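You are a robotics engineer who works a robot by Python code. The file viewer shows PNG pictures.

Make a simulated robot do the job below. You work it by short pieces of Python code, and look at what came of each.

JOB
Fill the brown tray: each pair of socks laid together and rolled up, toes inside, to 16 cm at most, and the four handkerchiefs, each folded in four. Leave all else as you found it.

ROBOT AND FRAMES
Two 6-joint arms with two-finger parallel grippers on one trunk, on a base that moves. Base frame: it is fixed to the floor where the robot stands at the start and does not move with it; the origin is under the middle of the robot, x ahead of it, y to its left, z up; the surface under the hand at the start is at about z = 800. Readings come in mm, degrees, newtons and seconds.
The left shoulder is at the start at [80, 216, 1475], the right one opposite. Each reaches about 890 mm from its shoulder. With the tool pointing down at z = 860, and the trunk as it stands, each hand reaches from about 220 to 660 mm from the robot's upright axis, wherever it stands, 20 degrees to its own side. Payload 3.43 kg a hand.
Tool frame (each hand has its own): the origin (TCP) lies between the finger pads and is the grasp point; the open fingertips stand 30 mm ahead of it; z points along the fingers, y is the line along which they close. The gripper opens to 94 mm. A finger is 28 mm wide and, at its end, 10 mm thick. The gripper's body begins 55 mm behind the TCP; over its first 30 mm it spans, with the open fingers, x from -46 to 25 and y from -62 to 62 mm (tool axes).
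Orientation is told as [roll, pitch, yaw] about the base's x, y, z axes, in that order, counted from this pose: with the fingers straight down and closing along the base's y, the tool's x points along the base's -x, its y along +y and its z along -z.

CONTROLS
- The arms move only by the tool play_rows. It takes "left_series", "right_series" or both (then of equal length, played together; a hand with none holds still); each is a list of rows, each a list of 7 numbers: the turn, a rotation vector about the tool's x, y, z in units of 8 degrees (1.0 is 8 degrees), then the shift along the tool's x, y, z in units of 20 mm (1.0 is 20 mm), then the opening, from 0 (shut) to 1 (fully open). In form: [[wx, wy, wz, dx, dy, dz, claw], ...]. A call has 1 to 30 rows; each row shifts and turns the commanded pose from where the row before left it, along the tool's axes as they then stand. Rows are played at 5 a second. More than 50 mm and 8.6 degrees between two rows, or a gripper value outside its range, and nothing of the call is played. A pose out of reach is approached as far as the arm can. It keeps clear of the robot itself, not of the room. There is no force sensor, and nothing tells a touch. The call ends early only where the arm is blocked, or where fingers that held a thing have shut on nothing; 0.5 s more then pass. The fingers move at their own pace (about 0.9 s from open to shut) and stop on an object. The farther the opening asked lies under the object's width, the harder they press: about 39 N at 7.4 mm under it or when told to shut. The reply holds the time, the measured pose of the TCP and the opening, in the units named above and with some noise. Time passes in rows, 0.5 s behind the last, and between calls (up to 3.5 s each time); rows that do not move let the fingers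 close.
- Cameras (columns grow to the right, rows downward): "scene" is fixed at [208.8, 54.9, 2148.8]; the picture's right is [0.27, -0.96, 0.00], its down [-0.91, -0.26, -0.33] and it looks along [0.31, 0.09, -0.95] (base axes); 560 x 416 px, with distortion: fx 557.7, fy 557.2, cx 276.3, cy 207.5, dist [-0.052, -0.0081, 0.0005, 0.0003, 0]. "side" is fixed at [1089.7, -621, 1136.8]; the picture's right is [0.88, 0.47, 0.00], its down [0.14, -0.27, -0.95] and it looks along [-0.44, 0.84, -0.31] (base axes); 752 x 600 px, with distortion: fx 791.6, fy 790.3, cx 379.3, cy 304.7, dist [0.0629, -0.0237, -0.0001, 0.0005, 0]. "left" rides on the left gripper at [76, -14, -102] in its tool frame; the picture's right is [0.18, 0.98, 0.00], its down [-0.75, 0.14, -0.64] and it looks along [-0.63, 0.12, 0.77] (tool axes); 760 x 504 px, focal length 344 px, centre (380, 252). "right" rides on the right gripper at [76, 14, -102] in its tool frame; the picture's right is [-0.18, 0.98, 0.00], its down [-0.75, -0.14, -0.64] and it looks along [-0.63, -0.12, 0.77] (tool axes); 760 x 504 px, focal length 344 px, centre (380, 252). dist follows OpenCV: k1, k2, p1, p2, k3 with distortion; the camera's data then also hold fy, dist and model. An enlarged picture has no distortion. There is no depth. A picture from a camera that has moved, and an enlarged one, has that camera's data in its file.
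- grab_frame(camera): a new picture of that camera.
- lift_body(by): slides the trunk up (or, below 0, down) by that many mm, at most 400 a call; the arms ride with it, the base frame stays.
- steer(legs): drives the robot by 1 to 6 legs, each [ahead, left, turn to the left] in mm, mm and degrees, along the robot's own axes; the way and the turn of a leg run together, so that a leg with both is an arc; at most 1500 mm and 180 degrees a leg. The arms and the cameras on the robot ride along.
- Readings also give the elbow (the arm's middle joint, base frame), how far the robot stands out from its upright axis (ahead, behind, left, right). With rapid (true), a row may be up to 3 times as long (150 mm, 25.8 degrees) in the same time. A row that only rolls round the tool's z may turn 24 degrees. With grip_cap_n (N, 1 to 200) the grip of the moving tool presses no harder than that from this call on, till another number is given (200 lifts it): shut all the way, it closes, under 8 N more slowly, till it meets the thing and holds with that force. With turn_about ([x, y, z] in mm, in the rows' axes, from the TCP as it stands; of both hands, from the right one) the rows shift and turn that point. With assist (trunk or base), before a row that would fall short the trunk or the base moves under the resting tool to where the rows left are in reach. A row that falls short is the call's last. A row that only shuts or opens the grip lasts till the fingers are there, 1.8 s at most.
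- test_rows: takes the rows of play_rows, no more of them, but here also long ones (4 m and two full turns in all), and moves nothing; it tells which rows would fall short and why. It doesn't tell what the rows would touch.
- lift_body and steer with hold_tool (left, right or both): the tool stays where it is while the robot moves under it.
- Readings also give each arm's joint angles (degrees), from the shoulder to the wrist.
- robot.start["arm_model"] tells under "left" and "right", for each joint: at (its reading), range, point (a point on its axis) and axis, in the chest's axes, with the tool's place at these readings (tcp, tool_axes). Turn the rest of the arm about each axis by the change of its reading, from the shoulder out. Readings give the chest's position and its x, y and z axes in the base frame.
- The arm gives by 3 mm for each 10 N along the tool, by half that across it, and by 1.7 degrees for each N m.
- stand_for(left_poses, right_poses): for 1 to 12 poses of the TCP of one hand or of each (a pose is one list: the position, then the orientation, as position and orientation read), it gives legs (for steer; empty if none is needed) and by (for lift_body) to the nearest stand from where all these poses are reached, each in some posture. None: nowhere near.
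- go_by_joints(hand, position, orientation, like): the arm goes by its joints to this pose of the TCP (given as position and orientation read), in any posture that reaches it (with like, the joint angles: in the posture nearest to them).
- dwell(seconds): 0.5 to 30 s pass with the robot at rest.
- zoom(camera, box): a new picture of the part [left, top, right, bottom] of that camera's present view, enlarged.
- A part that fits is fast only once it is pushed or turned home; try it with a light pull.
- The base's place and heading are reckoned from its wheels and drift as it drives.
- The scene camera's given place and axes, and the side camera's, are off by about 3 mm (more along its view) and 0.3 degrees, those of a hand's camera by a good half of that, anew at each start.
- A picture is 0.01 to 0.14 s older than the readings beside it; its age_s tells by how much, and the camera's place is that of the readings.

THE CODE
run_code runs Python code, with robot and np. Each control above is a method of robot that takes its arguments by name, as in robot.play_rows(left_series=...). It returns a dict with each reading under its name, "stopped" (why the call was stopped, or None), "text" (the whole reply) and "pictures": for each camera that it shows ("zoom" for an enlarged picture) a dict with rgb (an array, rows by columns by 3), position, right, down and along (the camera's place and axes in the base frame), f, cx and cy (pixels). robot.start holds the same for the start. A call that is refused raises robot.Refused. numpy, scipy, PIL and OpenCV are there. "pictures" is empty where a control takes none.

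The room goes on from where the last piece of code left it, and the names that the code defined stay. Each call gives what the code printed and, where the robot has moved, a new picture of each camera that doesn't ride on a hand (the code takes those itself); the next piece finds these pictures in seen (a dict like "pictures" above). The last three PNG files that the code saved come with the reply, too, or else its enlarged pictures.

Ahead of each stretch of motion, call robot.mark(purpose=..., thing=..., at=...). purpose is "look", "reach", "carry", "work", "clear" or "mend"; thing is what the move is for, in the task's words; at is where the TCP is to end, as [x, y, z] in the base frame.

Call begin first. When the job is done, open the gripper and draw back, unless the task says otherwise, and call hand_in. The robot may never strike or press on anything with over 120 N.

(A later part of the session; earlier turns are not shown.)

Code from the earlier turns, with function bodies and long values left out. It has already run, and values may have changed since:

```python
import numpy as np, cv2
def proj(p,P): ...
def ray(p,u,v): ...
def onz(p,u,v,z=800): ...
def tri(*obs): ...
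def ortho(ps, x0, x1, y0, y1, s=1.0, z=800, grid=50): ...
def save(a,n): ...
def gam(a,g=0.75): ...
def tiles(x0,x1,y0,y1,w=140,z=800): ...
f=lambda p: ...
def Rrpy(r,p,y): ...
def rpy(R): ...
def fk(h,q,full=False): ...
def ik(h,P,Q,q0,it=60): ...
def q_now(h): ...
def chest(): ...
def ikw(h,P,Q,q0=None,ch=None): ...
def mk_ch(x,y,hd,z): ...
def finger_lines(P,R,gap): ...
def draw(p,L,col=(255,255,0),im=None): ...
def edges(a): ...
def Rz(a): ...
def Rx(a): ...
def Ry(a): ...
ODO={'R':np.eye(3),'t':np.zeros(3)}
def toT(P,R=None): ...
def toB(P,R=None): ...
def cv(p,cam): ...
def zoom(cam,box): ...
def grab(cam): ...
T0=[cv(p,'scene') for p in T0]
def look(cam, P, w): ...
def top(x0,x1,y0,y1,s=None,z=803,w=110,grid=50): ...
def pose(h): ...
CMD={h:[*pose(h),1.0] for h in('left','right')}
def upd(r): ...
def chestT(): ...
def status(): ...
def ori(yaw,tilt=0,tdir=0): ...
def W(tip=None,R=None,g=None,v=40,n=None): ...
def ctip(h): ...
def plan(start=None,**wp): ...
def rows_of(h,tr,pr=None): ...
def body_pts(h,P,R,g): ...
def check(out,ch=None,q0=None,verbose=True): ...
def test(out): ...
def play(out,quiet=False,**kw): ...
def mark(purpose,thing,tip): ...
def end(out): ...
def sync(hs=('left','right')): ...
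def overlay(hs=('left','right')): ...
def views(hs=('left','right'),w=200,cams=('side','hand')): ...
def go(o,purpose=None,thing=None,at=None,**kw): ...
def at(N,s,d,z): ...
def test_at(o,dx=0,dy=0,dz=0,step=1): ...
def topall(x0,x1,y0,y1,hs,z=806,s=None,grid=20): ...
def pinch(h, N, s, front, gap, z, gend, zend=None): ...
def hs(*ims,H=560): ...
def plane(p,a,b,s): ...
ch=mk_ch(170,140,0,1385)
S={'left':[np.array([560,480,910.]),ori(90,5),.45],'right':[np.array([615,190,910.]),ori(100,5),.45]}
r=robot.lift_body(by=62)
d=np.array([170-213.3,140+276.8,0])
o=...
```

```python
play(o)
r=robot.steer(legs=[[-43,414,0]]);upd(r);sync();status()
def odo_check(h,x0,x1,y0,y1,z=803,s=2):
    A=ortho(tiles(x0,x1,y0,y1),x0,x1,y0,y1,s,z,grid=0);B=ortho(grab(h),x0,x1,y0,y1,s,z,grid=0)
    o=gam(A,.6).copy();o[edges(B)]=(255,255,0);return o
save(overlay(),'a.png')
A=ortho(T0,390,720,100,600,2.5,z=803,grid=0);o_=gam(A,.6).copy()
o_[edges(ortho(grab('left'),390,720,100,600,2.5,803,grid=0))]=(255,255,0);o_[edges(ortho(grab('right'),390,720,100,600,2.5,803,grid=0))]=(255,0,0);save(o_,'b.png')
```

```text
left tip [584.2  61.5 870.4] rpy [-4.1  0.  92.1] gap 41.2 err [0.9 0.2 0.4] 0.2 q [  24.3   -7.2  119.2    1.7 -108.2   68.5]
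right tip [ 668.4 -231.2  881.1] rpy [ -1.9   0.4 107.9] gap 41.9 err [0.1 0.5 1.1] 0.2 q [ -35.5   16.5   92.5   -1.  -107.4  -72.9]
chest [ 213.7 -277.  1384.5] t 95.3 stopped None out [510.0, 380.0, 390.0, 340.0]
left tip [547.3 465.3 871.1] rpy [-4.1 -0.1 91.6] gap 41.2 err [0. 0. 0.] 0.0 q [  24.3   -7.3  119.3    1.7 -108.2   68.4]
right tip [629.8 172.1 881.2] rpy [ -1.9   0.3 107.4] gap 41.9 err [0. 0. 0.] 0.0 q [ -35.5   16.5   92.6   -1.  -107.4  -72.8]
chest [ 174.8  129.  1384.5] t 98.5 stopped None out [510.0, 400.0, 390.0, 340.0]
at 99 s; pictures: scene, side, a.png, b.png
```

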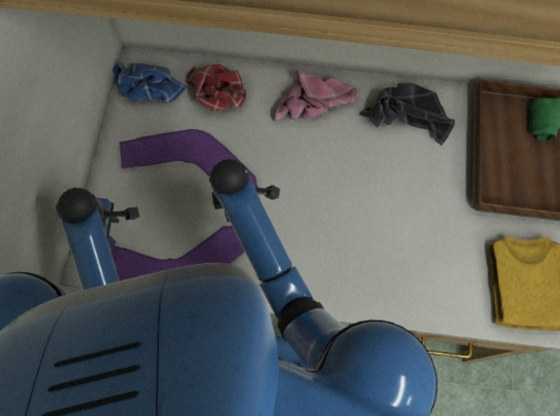

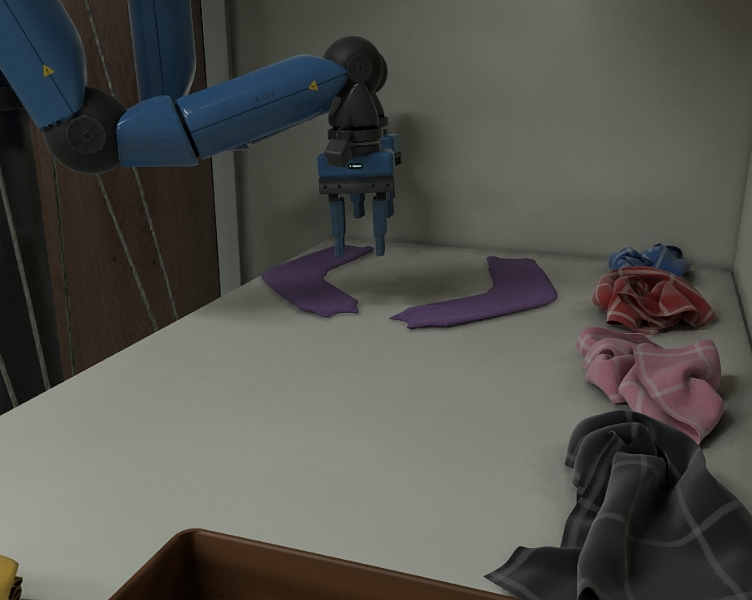

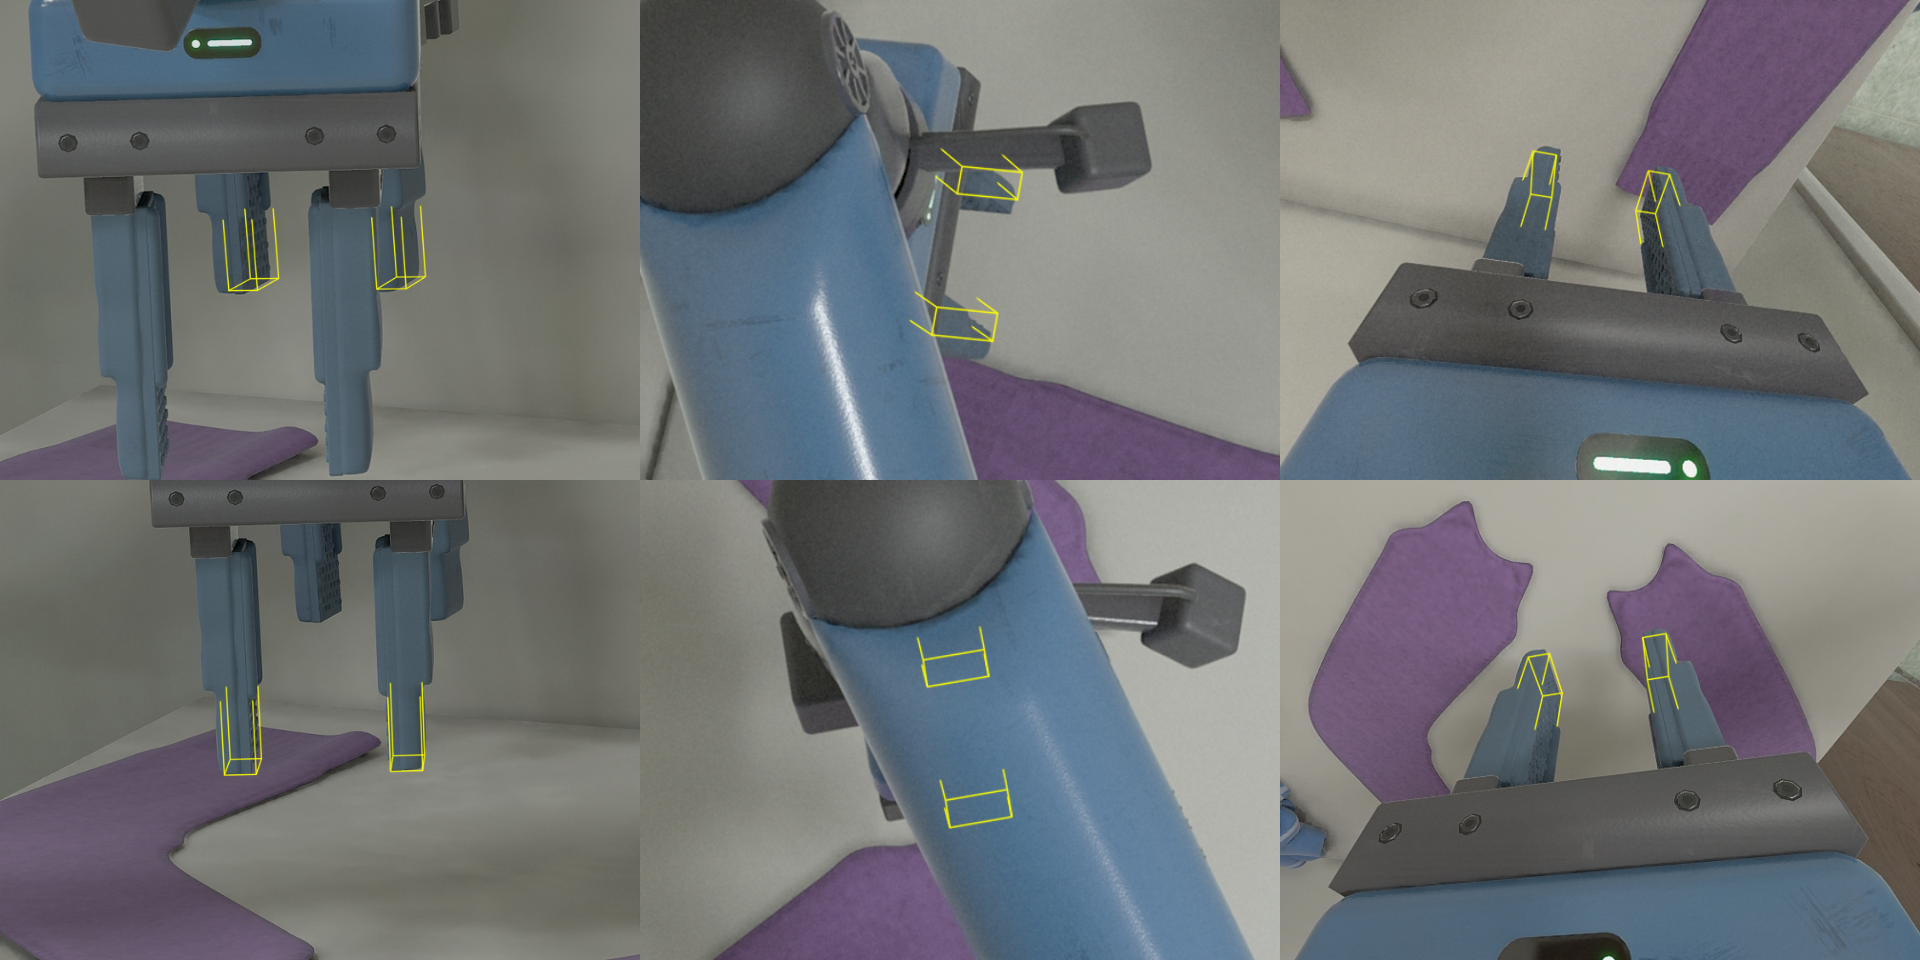

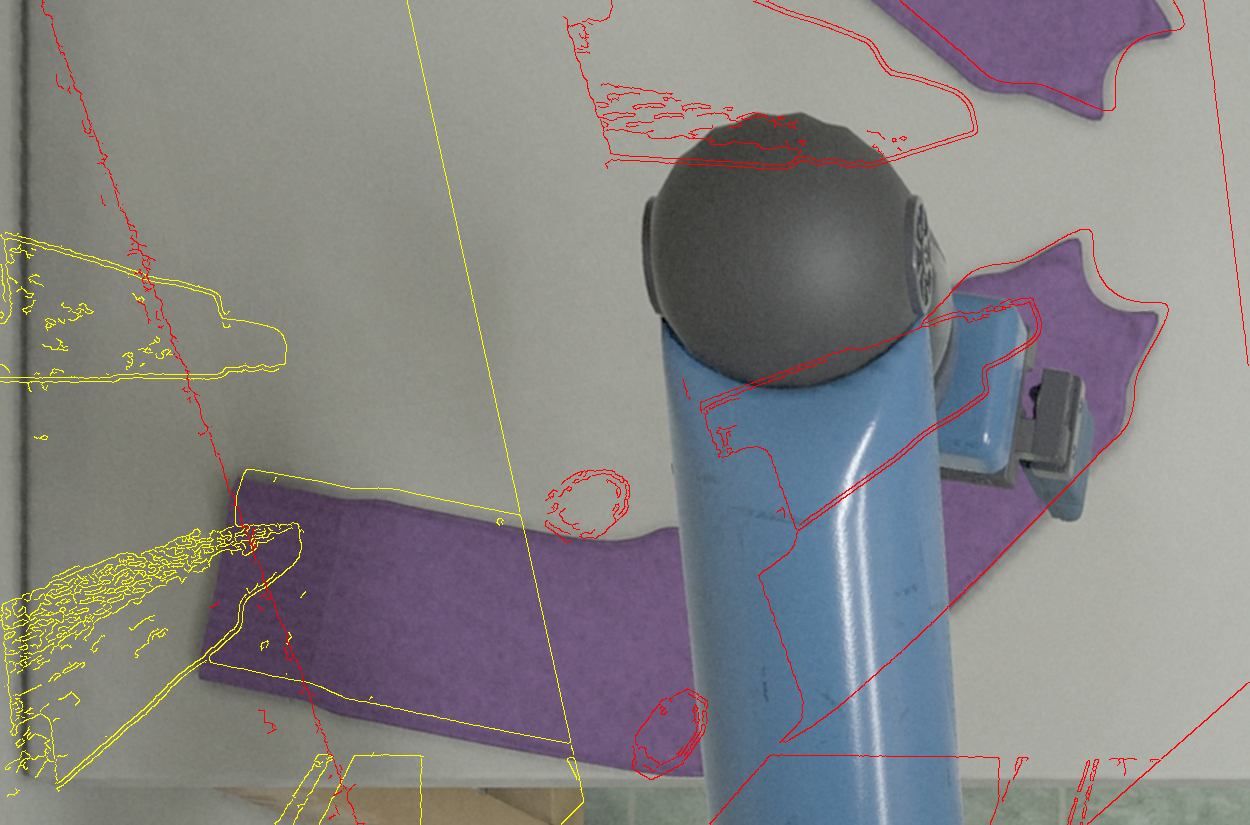

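```python
def odo_add(dx,dy,dth=0,about=(600,0)):
    c=np.array([*about,0.]);Rd=Rz(dth);ODO['t']=Rd@(ODO['t']-c)+c+[dx,dy,0];ODO['R']=Rd@ODO['R']
    for h in CMD: CMD[h][0]=Rd@(CMD[h][0]-c)+c+[dx,dy,0];CMD[h][1]=Rd@CMD[h][1]
odo_add(-4.5,4.5)
o=plan(left=[W((517,480,835),ori(90),v=25),W((515,481,800.5),v=16)],right=[W((607,186,835),ori(108),v=25),W((605,187,800.5),v=16)]);go(o,'reach','purple sock')
o=plan(left=[W(g=0,n=1)],right=[W(g=0,n=1)]);go(o)
save(views(),'a.png')
```

```text
left 5 rows; ikerr 0.0 [] qmin [  26.  -10.  109.    0. -107.   63.] qmax [ 27.  -9. 118.   1. -99.  66.] maxdq 2.0 {'table': 85, 'fing': 0, 'wall': 54, 'back': 520, 'shelf': 260}
right 5 rows; ikerr 0.0 [] qmin [ -38.   15.   81.   -1. -105.  -72.] qmax [-37.  16.  90.  -0. -95. -71.] maxdq 3.0 {'table': 85, 'fing': 0, 'wall': 342, 'back': 427, 'shelf': 207}
 hands apart 158
left tip [514.6 482.2 802.3] rpy [ 0.1  0.2 90.3] gap 40.9 err [-0.4  1.3  1.8] 0.4 q [ 27.3  -9.6 109.    0.1 -99.6  63.5]
right tip [604.5 187.7 802.1] rpy [ -0.    0.1 107.9] gap 41.6 err [-0.5  0.7  1.6] 0.1 q [-37.6  14.7  80.6  -0.1 -95.5 -70.9]
chest [ 168.8  134.6 1384.8] t 100.0 stopped None out [490.0, 400.0, 400.0, 340.0]
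left 1 rows; ikerr 0.0 [] qmin [ 27. -10. 109.   0. -99.  64.] qmax [ 27. -10. 109.   0. -99.  64.] maxdq 0.0 {'table': 85, 'fing': 0, 'wall': 54, 'back': 531, 'shelf': 306}
right 1 rows; ikerr 0.0 [] qmin [-37.  15.  80.  -0. -95. -71.] qmax [-37.  15.  80.  -0. -95. -71.] maxdq 0.0 {'table': 85, 'fing': 0, 'wall': 342, 'back': 436, 'shelf': 264}
 hands apart 159
left tip [513.6 482.3 802.5] rpy [ 0.2  0.1 89.8] gap 3.3 err [-1.3  1.4  2. ] 0.3 q [ 27.3  -9.7 109.2   0.  -99.8  63. ]
right tip [603.3 188.3 802.1] rpy [  0.3   0.  108. ] gap 3.3 err [-1.5  1.4  1.6] 0.3 q [-37.6  14.8  80.6   0.1 -95.7 -70.9]
chest [ 168.6  134.9 1384.5] t 100.9 stopped None out [490.0, 400.0, 400.0, 340.0]
at 101 s; pictures: scene, side, a.png
```

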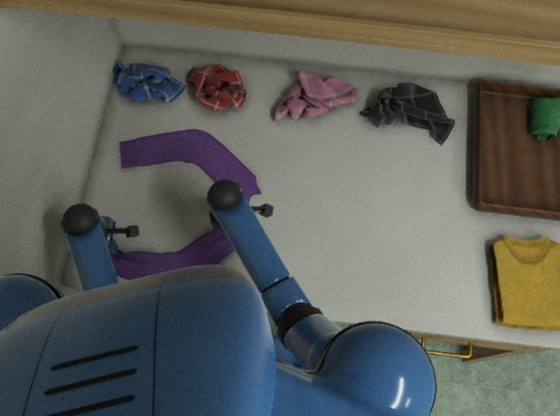

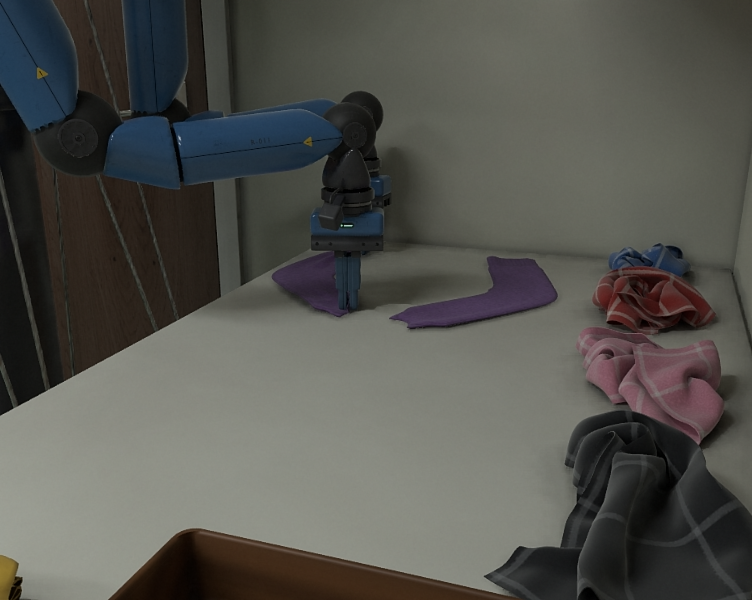

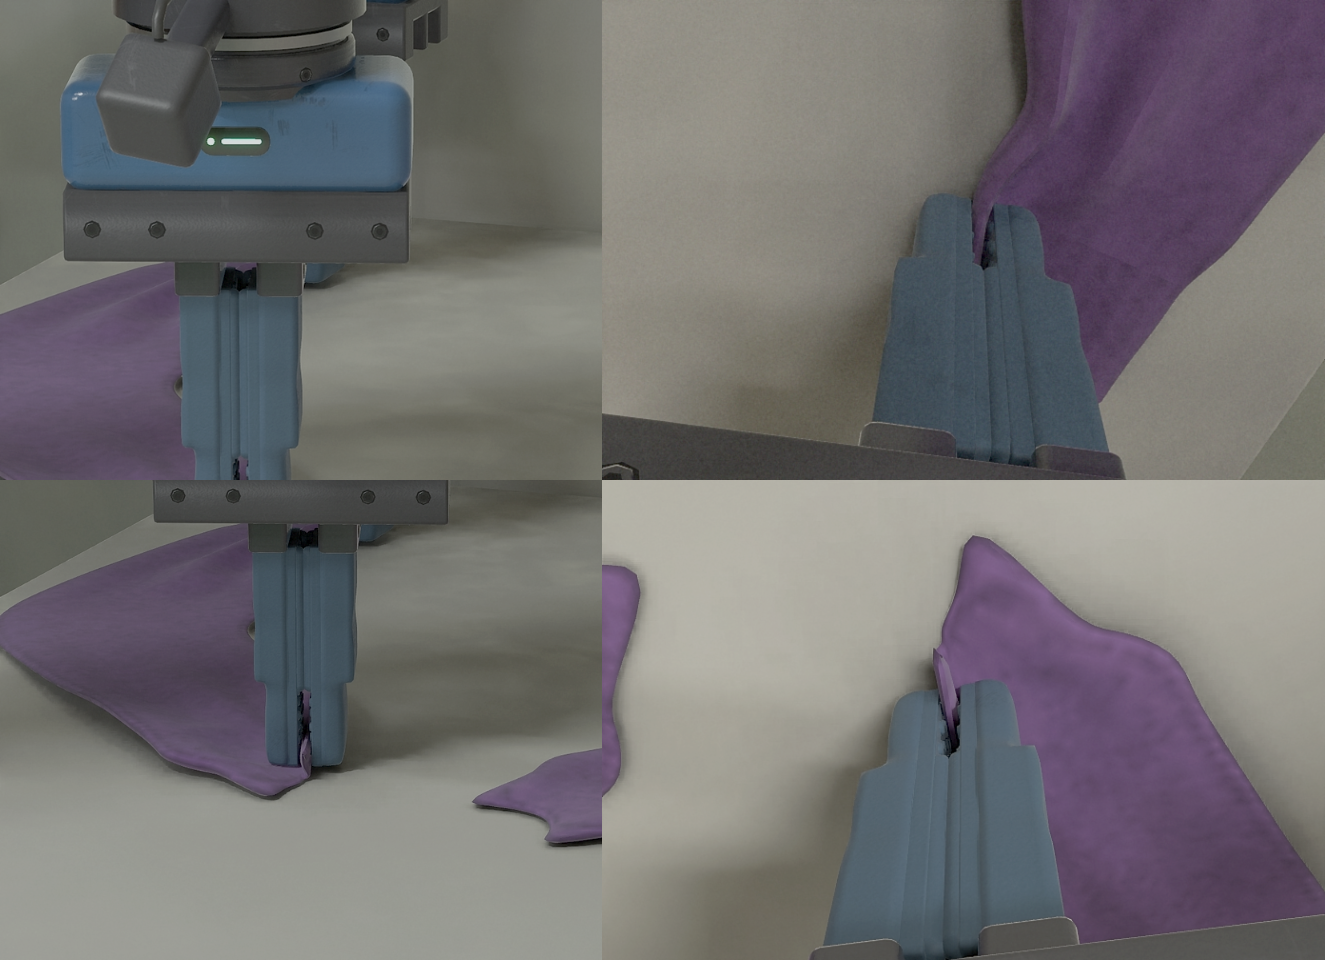

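```python
o=plan(left=[W((535,482,880),ori(90,8),v=28),W((680,486,960),ori(86,20),v=38),W((880,487,952),ori(84,27),v=38),W((858,488,915),ori(84,28),v=16),W((800,491,858),ori(82,30),v=22),W((768,492,818),ori(80,32),v=16)],
 right=[W((615,188,885),ori(105,8),v=28),W((720,186,960),ori(94,20),v=38),W((868,184,952),ori(82,27),v=38),W((840,185,915),ori(80,28),v=16),W((755,187,858),ori(75,32,-8),v=22),W((710,188,818),ori(72,36,-15),v=16)])
go(o,'work','purple sock')
save(views(w=300,cams=('side','wide')),'a.png')
save(top(600,950,80,600,grid=20),'b.png')
```

```text
left 25 rows; ikerr 0.0 [] qmin [  15.  -10.   75.    1. -109.   58.] qmax [ 28.  33. 124.  12. -64.  70.] maxdq 9.0 {'table': 55, 'fing': 11, 'wall': 43, 'back': 208, 'shelf': 106}
right 25 rows; ikerr 0.0 [] qmin [ -43.   13.   62.  -32. -106.  -70.] qmax [-28.  40. 100.  -2. -72. -24.] maxdq 8.0 {'table': 49, 'fing': 11, 'wall': 312, 'back': 218, 'shelf': 104}
 hands apart 119
left tip [767.3 492.7 817.5] rpy [-31.5  -4.9  81.4] gap 3.3 err [-0.6  0.9 -0.4] 0.4 q [ 20.7   9.7  84.   12.1 -64.1  57.4]
right tip [709.9 188.7 817.6] rpy [-36.   -1.5  72.6] gap 3.0 err [-0.1  0.8 -0.4] 0.3 q [-43.5  15.3  74.7 -31.8 -72.  -23.9]
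chest [ 170.2  135.5 1384.5] t 106.5 stopped None out [610.0, 400.0, 410.0, 340.0]
at 107 s; pictures: scene, side, a.png, b.png
```

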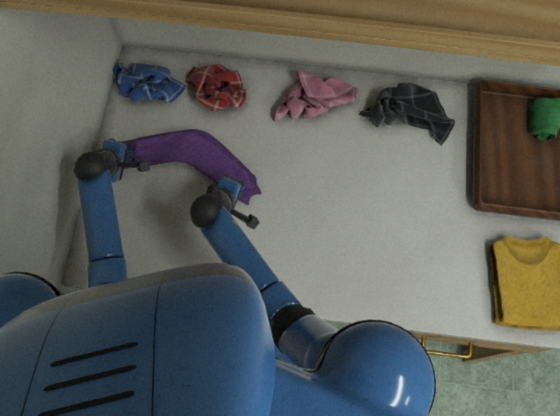

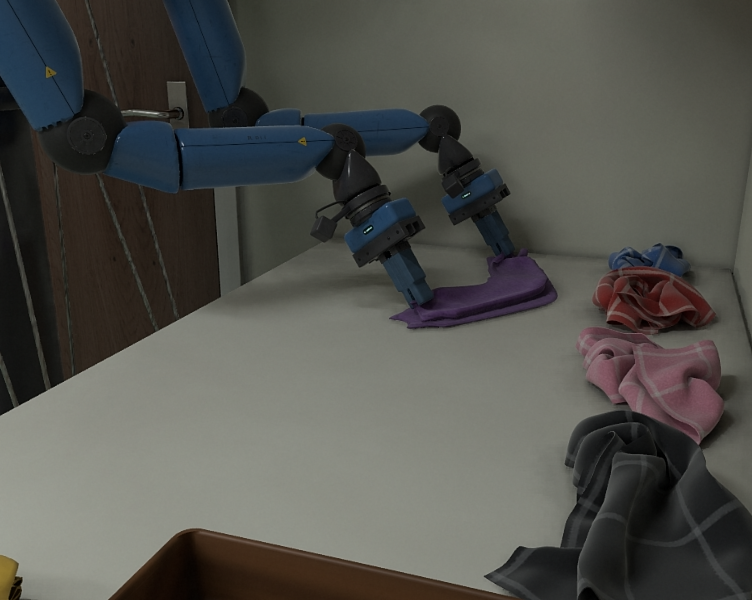

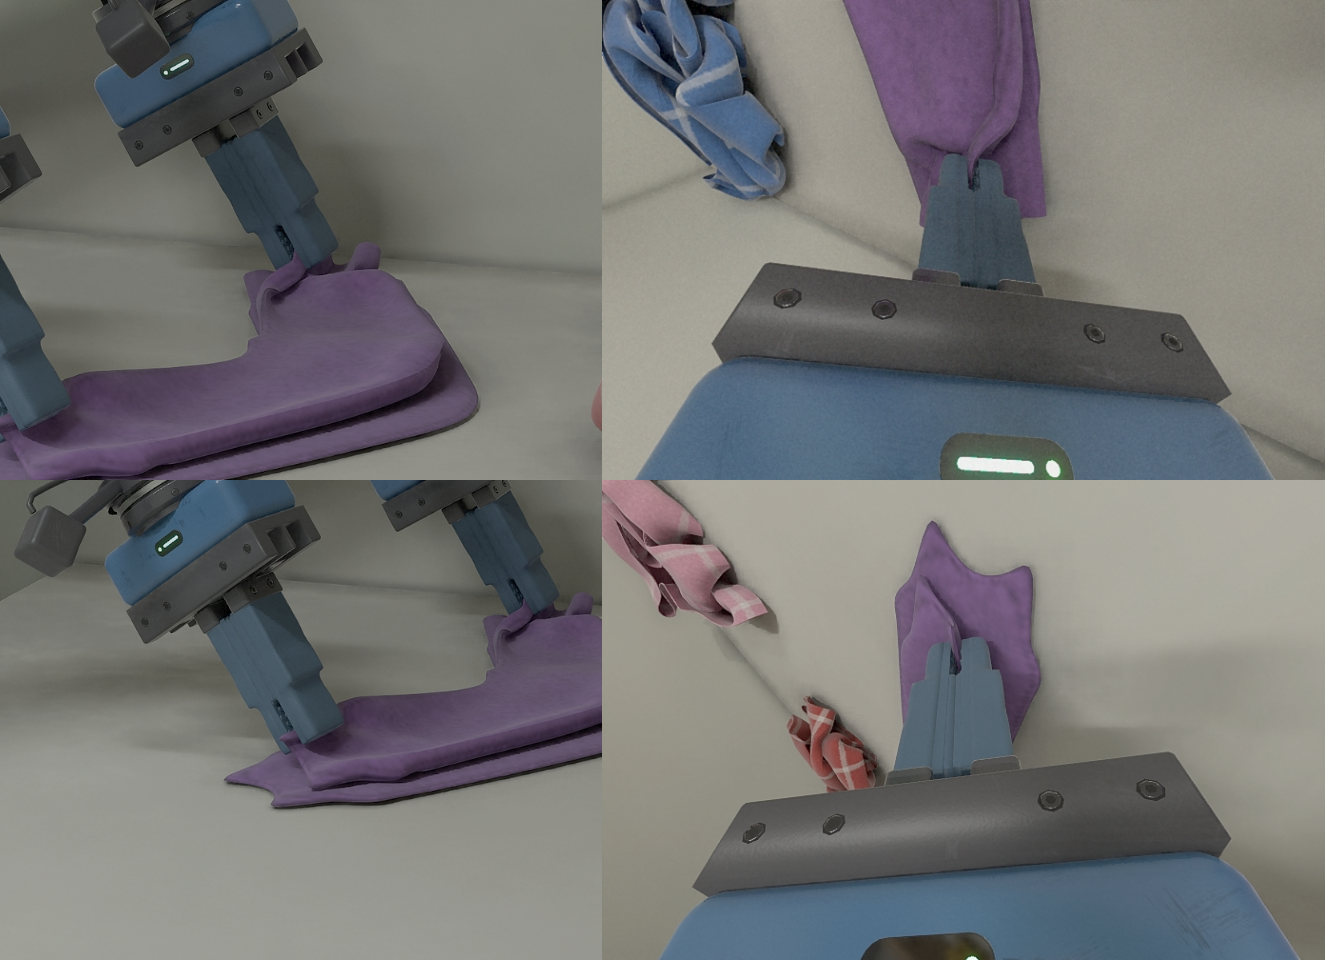

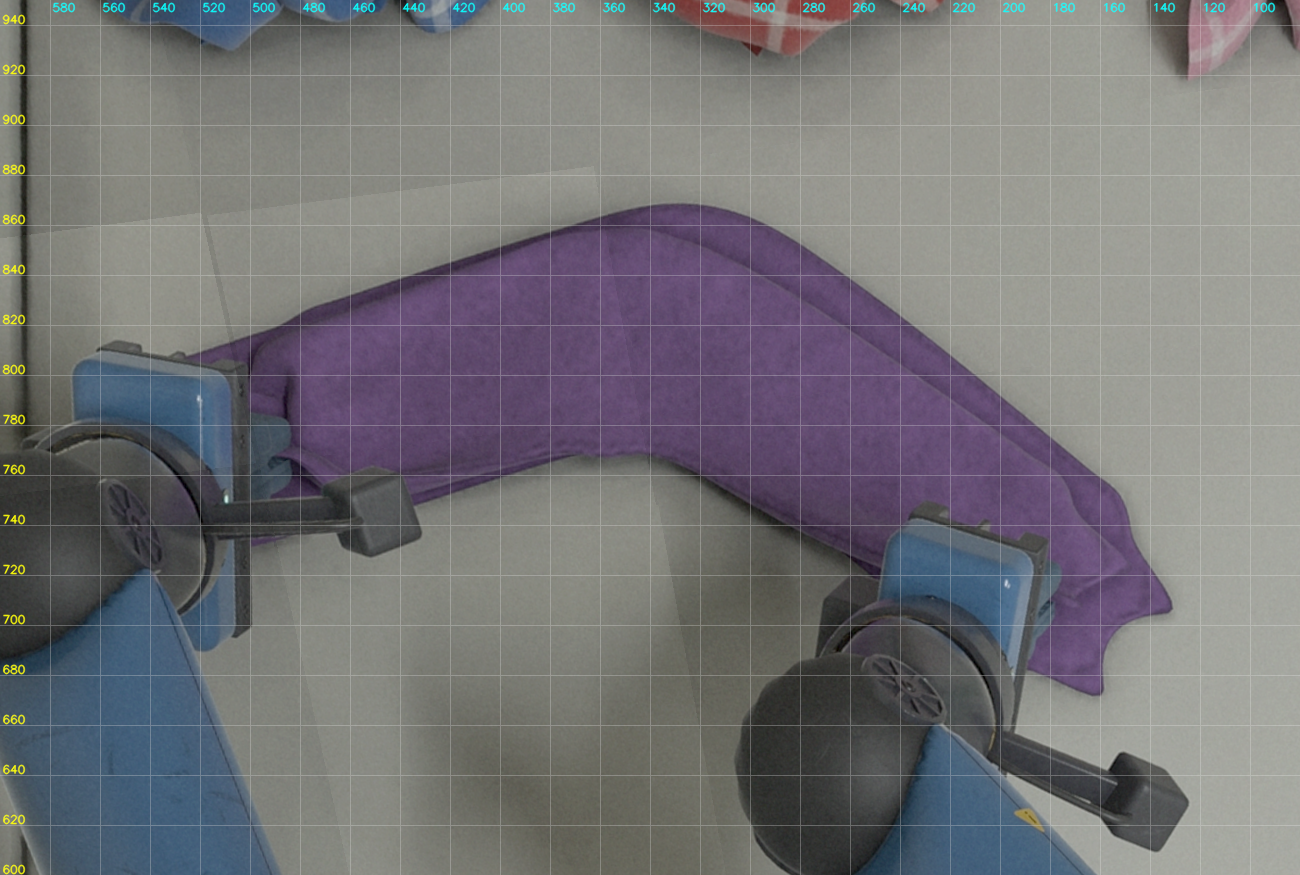

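```python
o=plan(left=[W((762,478,812),v=12),W(g=22,n=3),W((735,472,865),ori(82,24),g=30,v=25)],right=[W((699,171,812),v=12),W(g=22,n=3),W((672,170,865),ori(66,24,-10),g=36,v=25)]);go(o)
save(views(w=300,cams=('side','wide')),'a.png')
save(top(600,950,80,600,grid=20),'b.png')
```

```text
left 8 rows; ikerr 0.0 [] qmin [ 18.   8.  85.   7. -82.  59.] qmax [ 19.   9.  97.  11. -63.  65.] maxdq 9.0 {'table': 49, 'fing': 0, 'wall': 53, 'back': 327, 'shelf': 211}
right 8 rows; ikerr 0.0 [] qmin [-43.  11.  77. -31. -88. -29.] qmax [-40.  13.  93. -18. -72. -25.] maxdq 8.0 {'table': 43, 'fing': 0, 'wall': 323, 'back': 389, 'shelf': 236}
 hands apart 122
left tip [734.8 473.  865.5] rpy [-24.   -3.1  82.8] gap 30.0 err [-0.3  1.1  0.5] 0.3 q [ 18.2   8.4  97.    7.3 -82.3  65. ]
right tip [671.6 171.4 865. ] rpy [-23.5  -5.3  67.5] gap 36.3 err [-0.4  1.5 -0. ] 0.5 q [-39.8  11.5  92.8 -18.2 -88.3 -29.1]
chest [ 170.1  135.6 1384.5] t 109.6 stopped None out [590.0, 400.0, 390.0, 340.0]
at 110 s; pictures: scene, side, a.png, b.png
```

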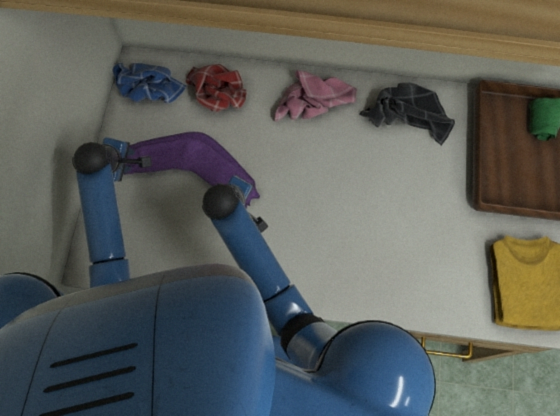

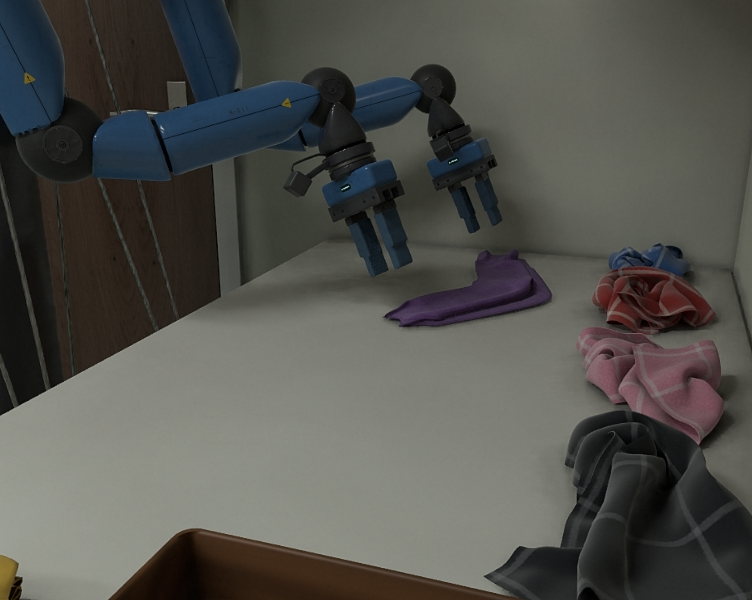

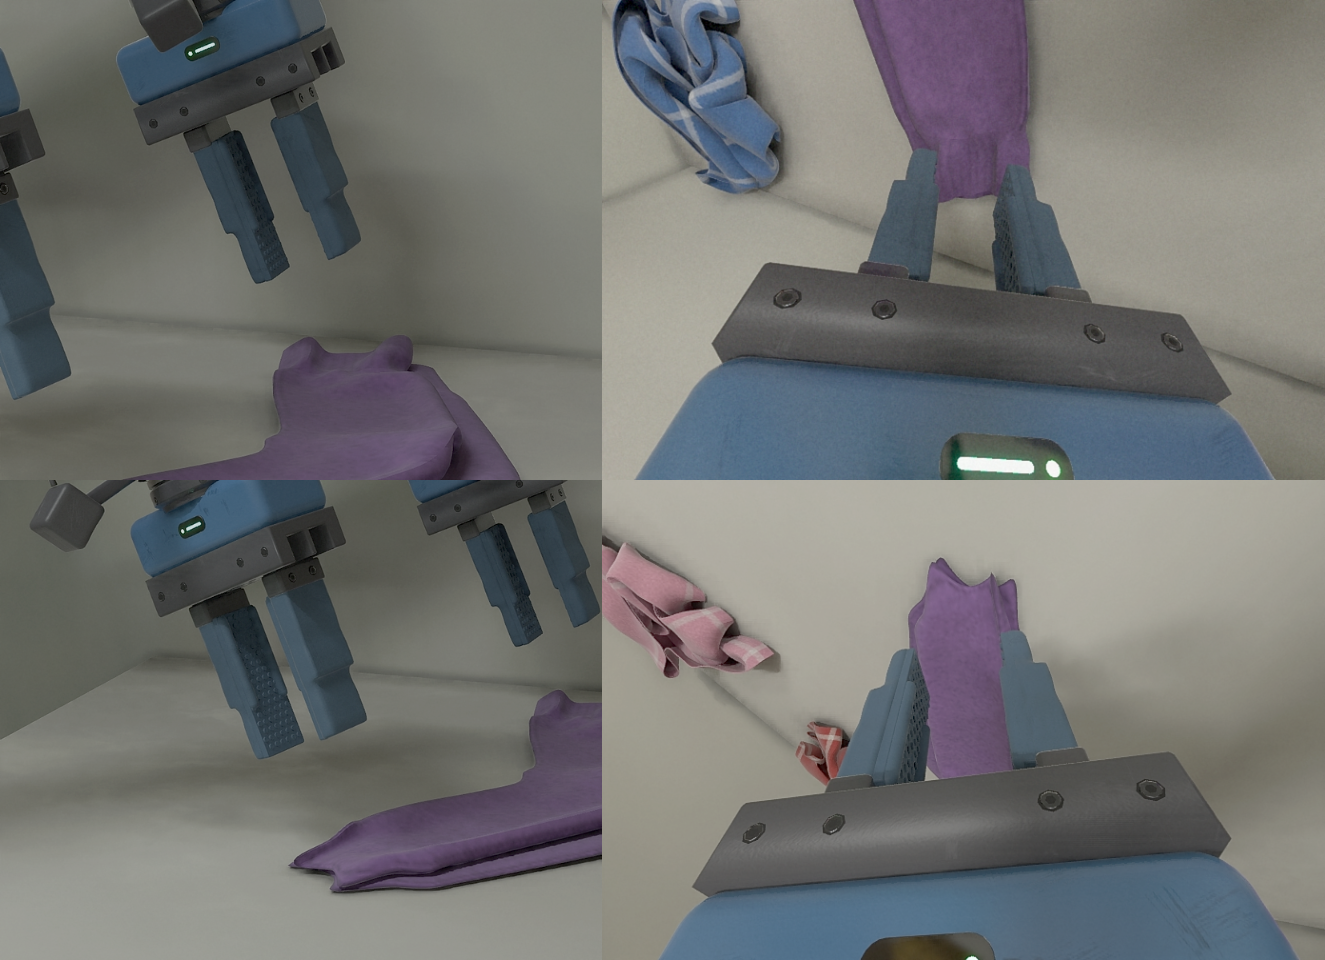

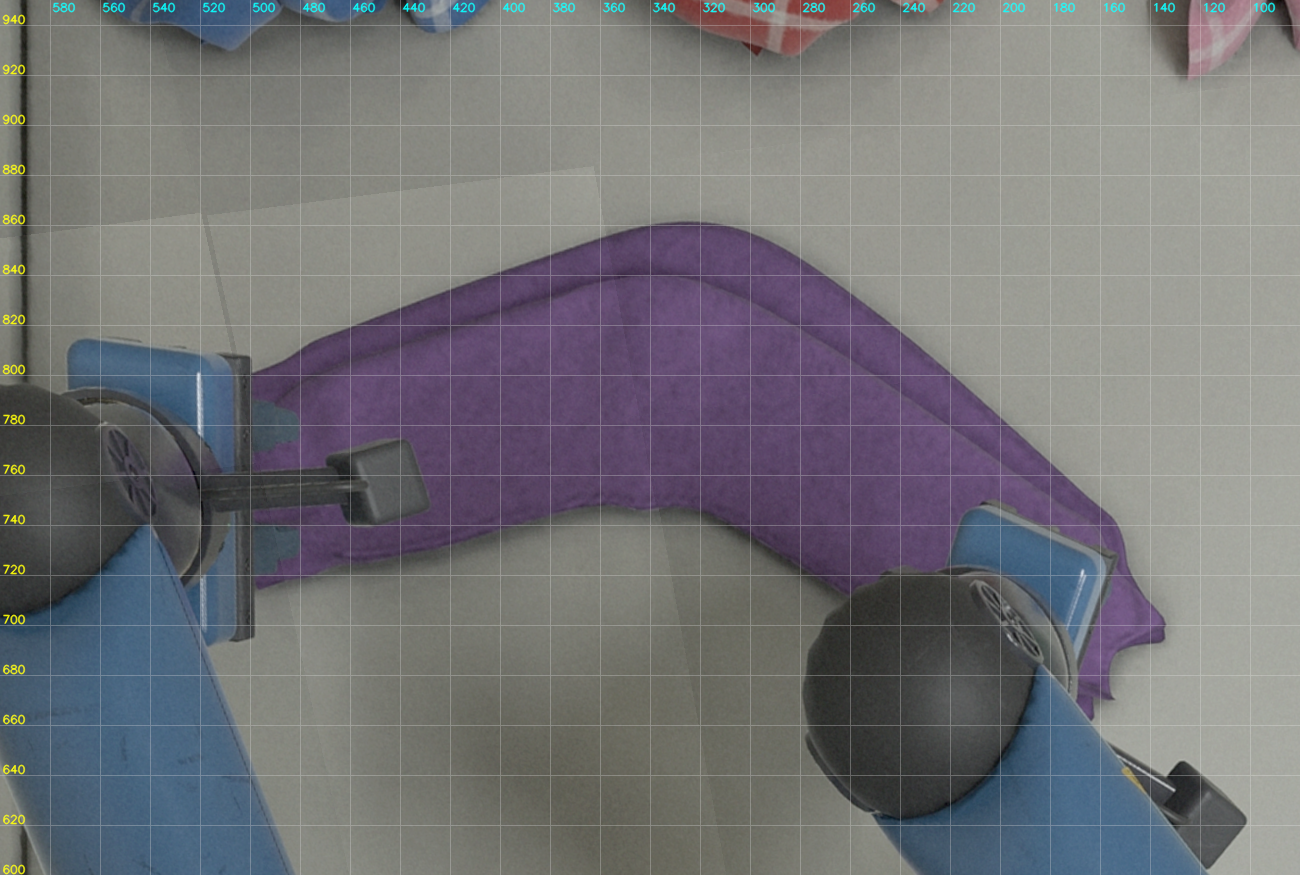

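```python
p=zoom('right',[280,40,500,190]);save(gam(ortho([grab('right'),p],620,780,100,260,5,z=805,grid=20),.65),'a.png')
```

```text
at 110 s; pictures: a.png
```

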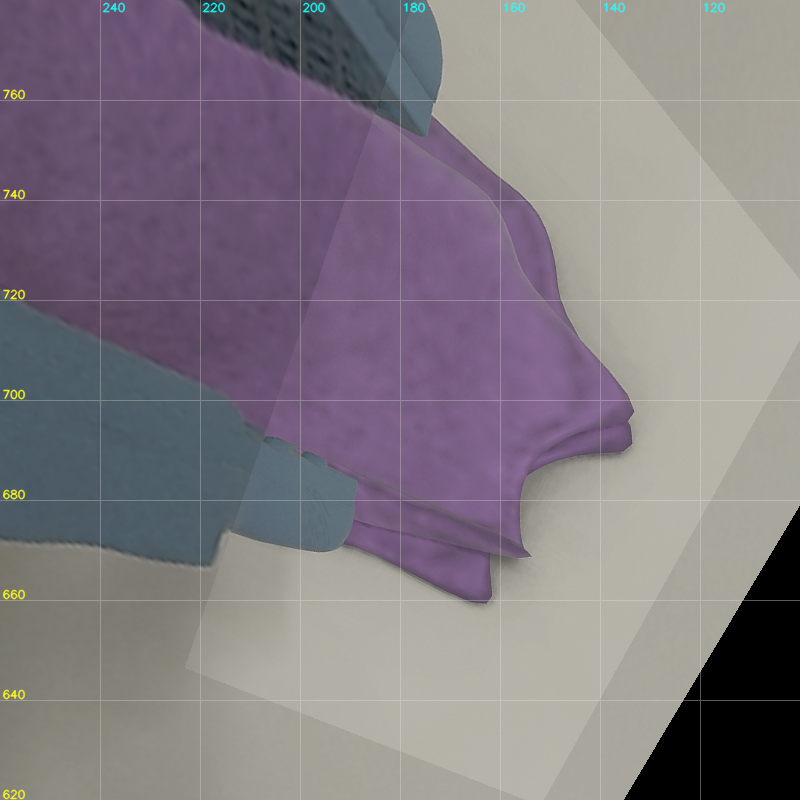

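```python
a1=52;s1=np.array([np.cos(np.radians(a1)),np.sin(np.radians(a1)),0]);N0=np.array([684,157,0.]);yw=a1-90
o=plan(left=[W((715,330,885),ori(22,12,20),46),W(at(N0,s1,12,850),ori(yw,4,a1),48),W(at(N0,s1,10,801.5),v=18)],
 right=[W((620,-80,900),ori(45,20,0),60),W((560,-300,900),ori(20,20,0)),W()])
go(o,'reach','purple socks')
o=plan(left=[W(g=0,n=1)]);go(o)
save(views(['left']),'a.png')
```

```text
left 18 rows; ikerr 0.0 [] qmin [ -24.    9.   74.   -5. -102.  -14.] qmax [ 16.  19. 100.   6. -85.  60.] maxdq 7.0 {'table': 81, 'fing': 0, 'wall': 75, 'back': 333, 'shelf': 169}
right 18 rows; ikerr 0.0 [] qmin [ -36.   -9.   99.  -16. -100.  -62.] qmax [ 43.   8. 124.  14. -90. -30.] maxdq 8.0 {'table': 123, 'fing': 59, 'wall': 379, 'back': 405, 'shelf': 220}
 hands apart 162
left tip [690.  165.4 803.7] rpy [  4.   -0.1 -37.8] gap 47.2 err [-0.2  0.6  2.2] 0.2 q [-24.2  18.8  75.1  -3.8 -92.9 -13.2]
right tip [ 559.9 -298.9  900.6] rpy [ -7.3 -18.9  21.2] gap 58.1 err [-0.2  1.2  0.6] 0.2 q [ 42.7  -3.7 118.6  13.8 -99.6 -59.1]
chest [ 169.8  135.4 1384.6] t 113.5 stopped None out [560.0, 400.0, 360.0, 480.0]
left 1 rows; ikerr 0.0 [] qmin [-24.  19.  74.  -4. -92. -13.] qmax [-24.  19.  74.  -4. -92. -13.] maxdq 0.0 {'table': 81, 'fing': 0, 'wall': 240, 'back': 347, 'shelf': 245}
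left tip [690.4 165.2 804.2] rpy [  4.1  -0.3 -37.8] gap 5.0 err [0.1 0.4 2.7] 0.4 q [-24.3  18.8  75.3  -3.9 -92.8 -13.2]
right tip [ 559.7 -298.8  900.5] rpy [ -7.3 -18.9  21.2] gap 58.1 err [-0.4  1.3  0.5] 0.2 q [ 42.7  -3.7 118.6  13.8 -99.6 -59.1]
chest [ 169.6  135.5 1384.5] t 114.8 stopped None out [560.0, 400.0, 360.0, 480.0]
at 115 s; pictures: scene, side, a.png
```

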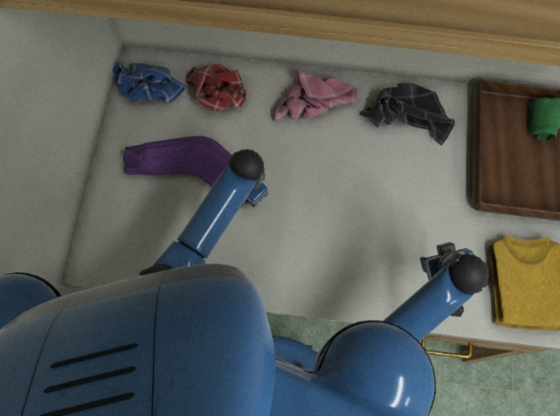

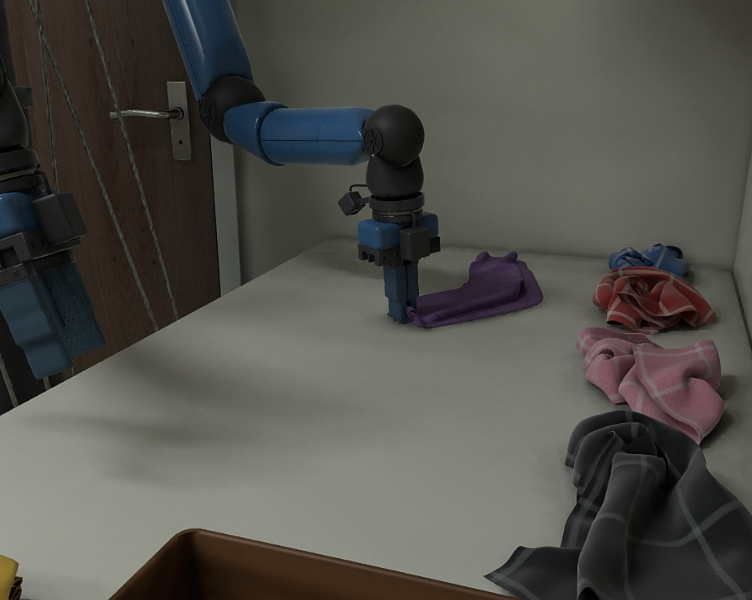

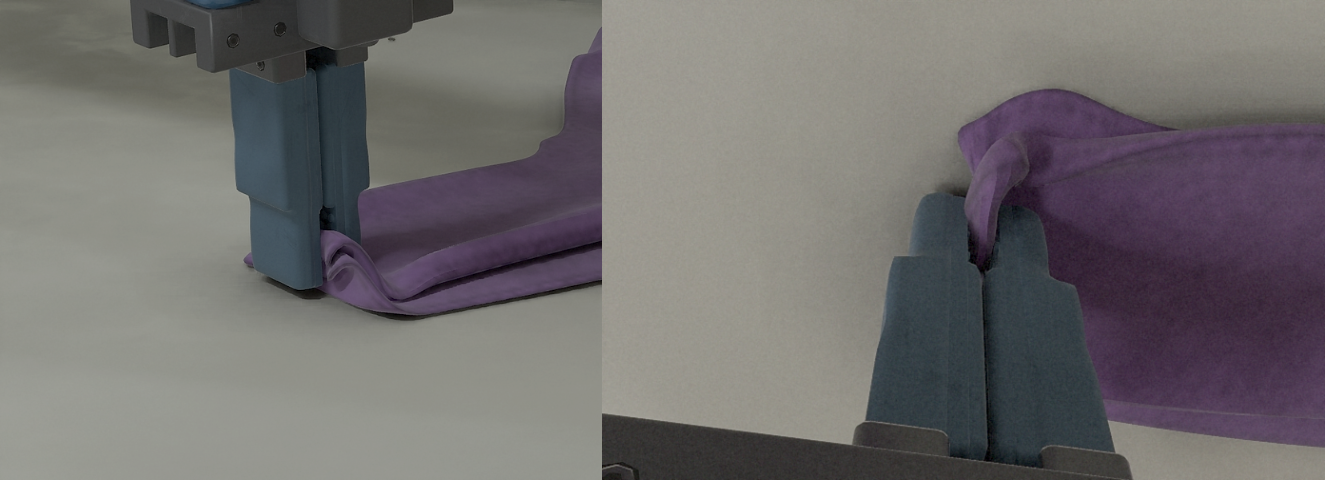

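```python
o=plan(left=[W((680,147,812),v=15),W((590,-40,812),ori(yw,2,a1),v=30),W((580,-62,812),ori(yw,0,a1),v=15)]);go(o,'work','purple socks')
save(views(['left'],w=350,cams=('side','wide')),'a.png')
save(topall(480,820,-120,360,['left'],z=805),'b.png')
```

```text
left 11 rows; ikerr 0.0 [] qmin [-51.  19.  60.  -4. -95. -12.] qmax [-26.  29.  77.   0. -89.  13.] maxdq 4.0 {'table': 89, 'fing': 8, 'wall': 243, 'back': 352, 'shelf': 237}
left tip [580.  -61.4 812. ] rpy [ -0.   -0.1 -38. ] gap 5.0 err [-0.   0.6  0. ] 0.1 q [-50.9  29.1  60.6   0.  -89.6  13.5]
right tip [ 560.  -298.9  900.4] rpy [ -7.3 -18.9  21.2] gap 58.1 err [-0.1  1.2  0.4] 0.2 q [ 42.7  -3.7 118.6  13.8 -99.7 -59.1]
chest [ 169.9  135.3 1384.5] t 118.1 stopped None out [460.0, 400.0, 360.0, 480.0]
at 118 s; pictures: scene, side, a.png, b.png
```

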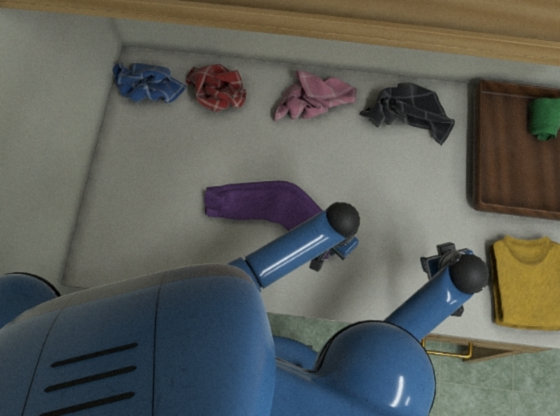

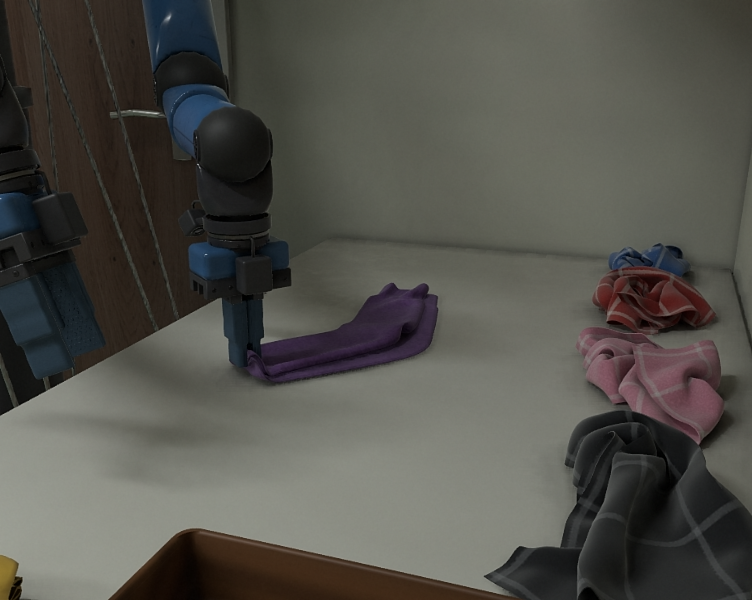

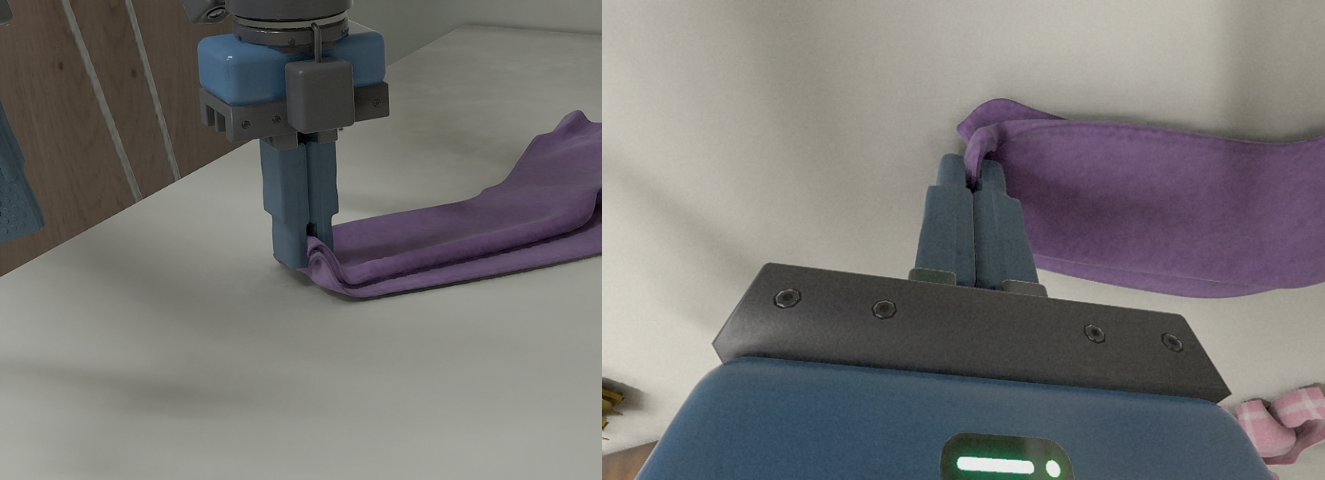

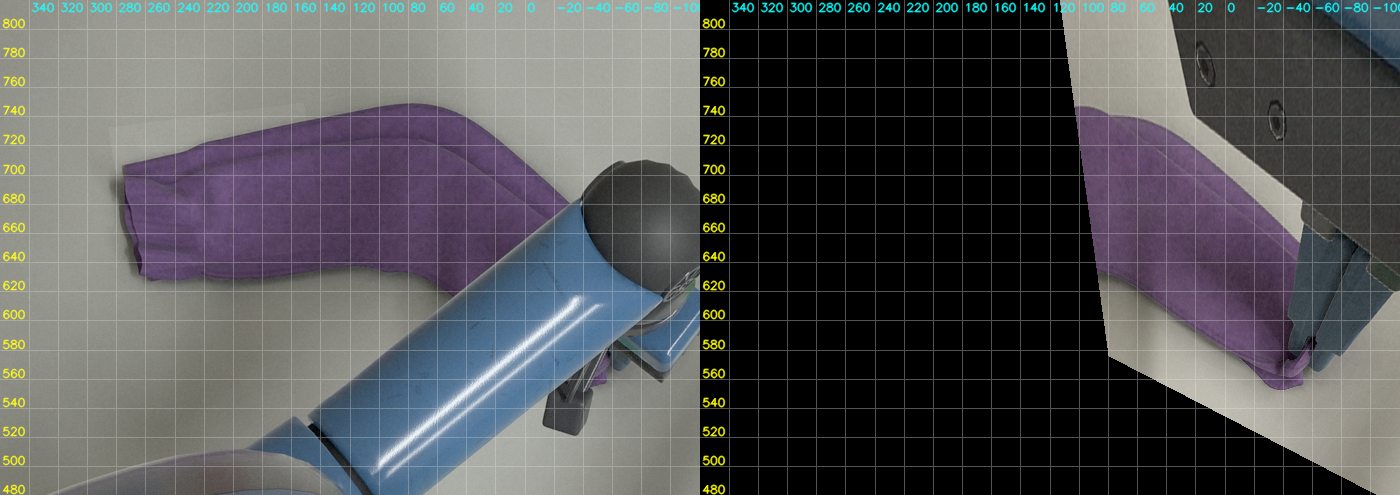

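```python
a1=51;s1=np.array([np.cos(np.radians(a1)),np.sin(np.radians(a1)),0]);N0=np.array([580,-62,0.]);yw=a1-90
o=plan(left=[W(at(N0,s1,12,832),ori(yw,-5,a1),v=18),W(at(N0,s1,40,852),ori(yw,-18,a1),v=18),W(at(N0,s1,72,850),ori(yw,-32,a1),v=18),W(at(N0,s1,94,823),ori(yw,-42,a1),v=14),W(g=20,n=3),W(at(N0,s1,118,858),ori(yw,-34,a1),g=30,v=22),W(at(N0,s1,85,875),ori(yw,-12,a1),g=56,v=25)]);go(o)
save(views(['left'],w=250,cams=('side','wide')),'a.png')
save(topall(520,780,-100,160,['left'],z=808),'b.png')
```

```text
left 16 rows; ikerr 0.0 [] qmin [ -48.   27.   44.    4. -102.  -19.] qmax [-23.  33.  75.  40. -90.  10.] maxdq 8.0 {'table': 44, 'fing': 9, 'wall': 264, 'back': 313, 'shelf': 180}
left tip [633.    4.5 875.7] rpy [-11.8   0.1 -38.9] gap 55.8 err [-0.6  0.4  0.8] 0.2 q [ -36.3   26.7   75.    12.1 -102.     0.4]
right tip [ 559.8 -299.1  900.4] rpy [ -7.2 -18.9  21.2] gap 58.1 err [-0.3  0.9  0.4] 0.2 q [ 42.7  -3.7 118.6  13.8 -99.7 -59.1]
chest [ 169.5  134.8 1384.5] t 122.0 stopped None out [550.0, 400.0, 360.0, 480.0]
at 122 s; pictures: scene, side, a.png, b.png
```

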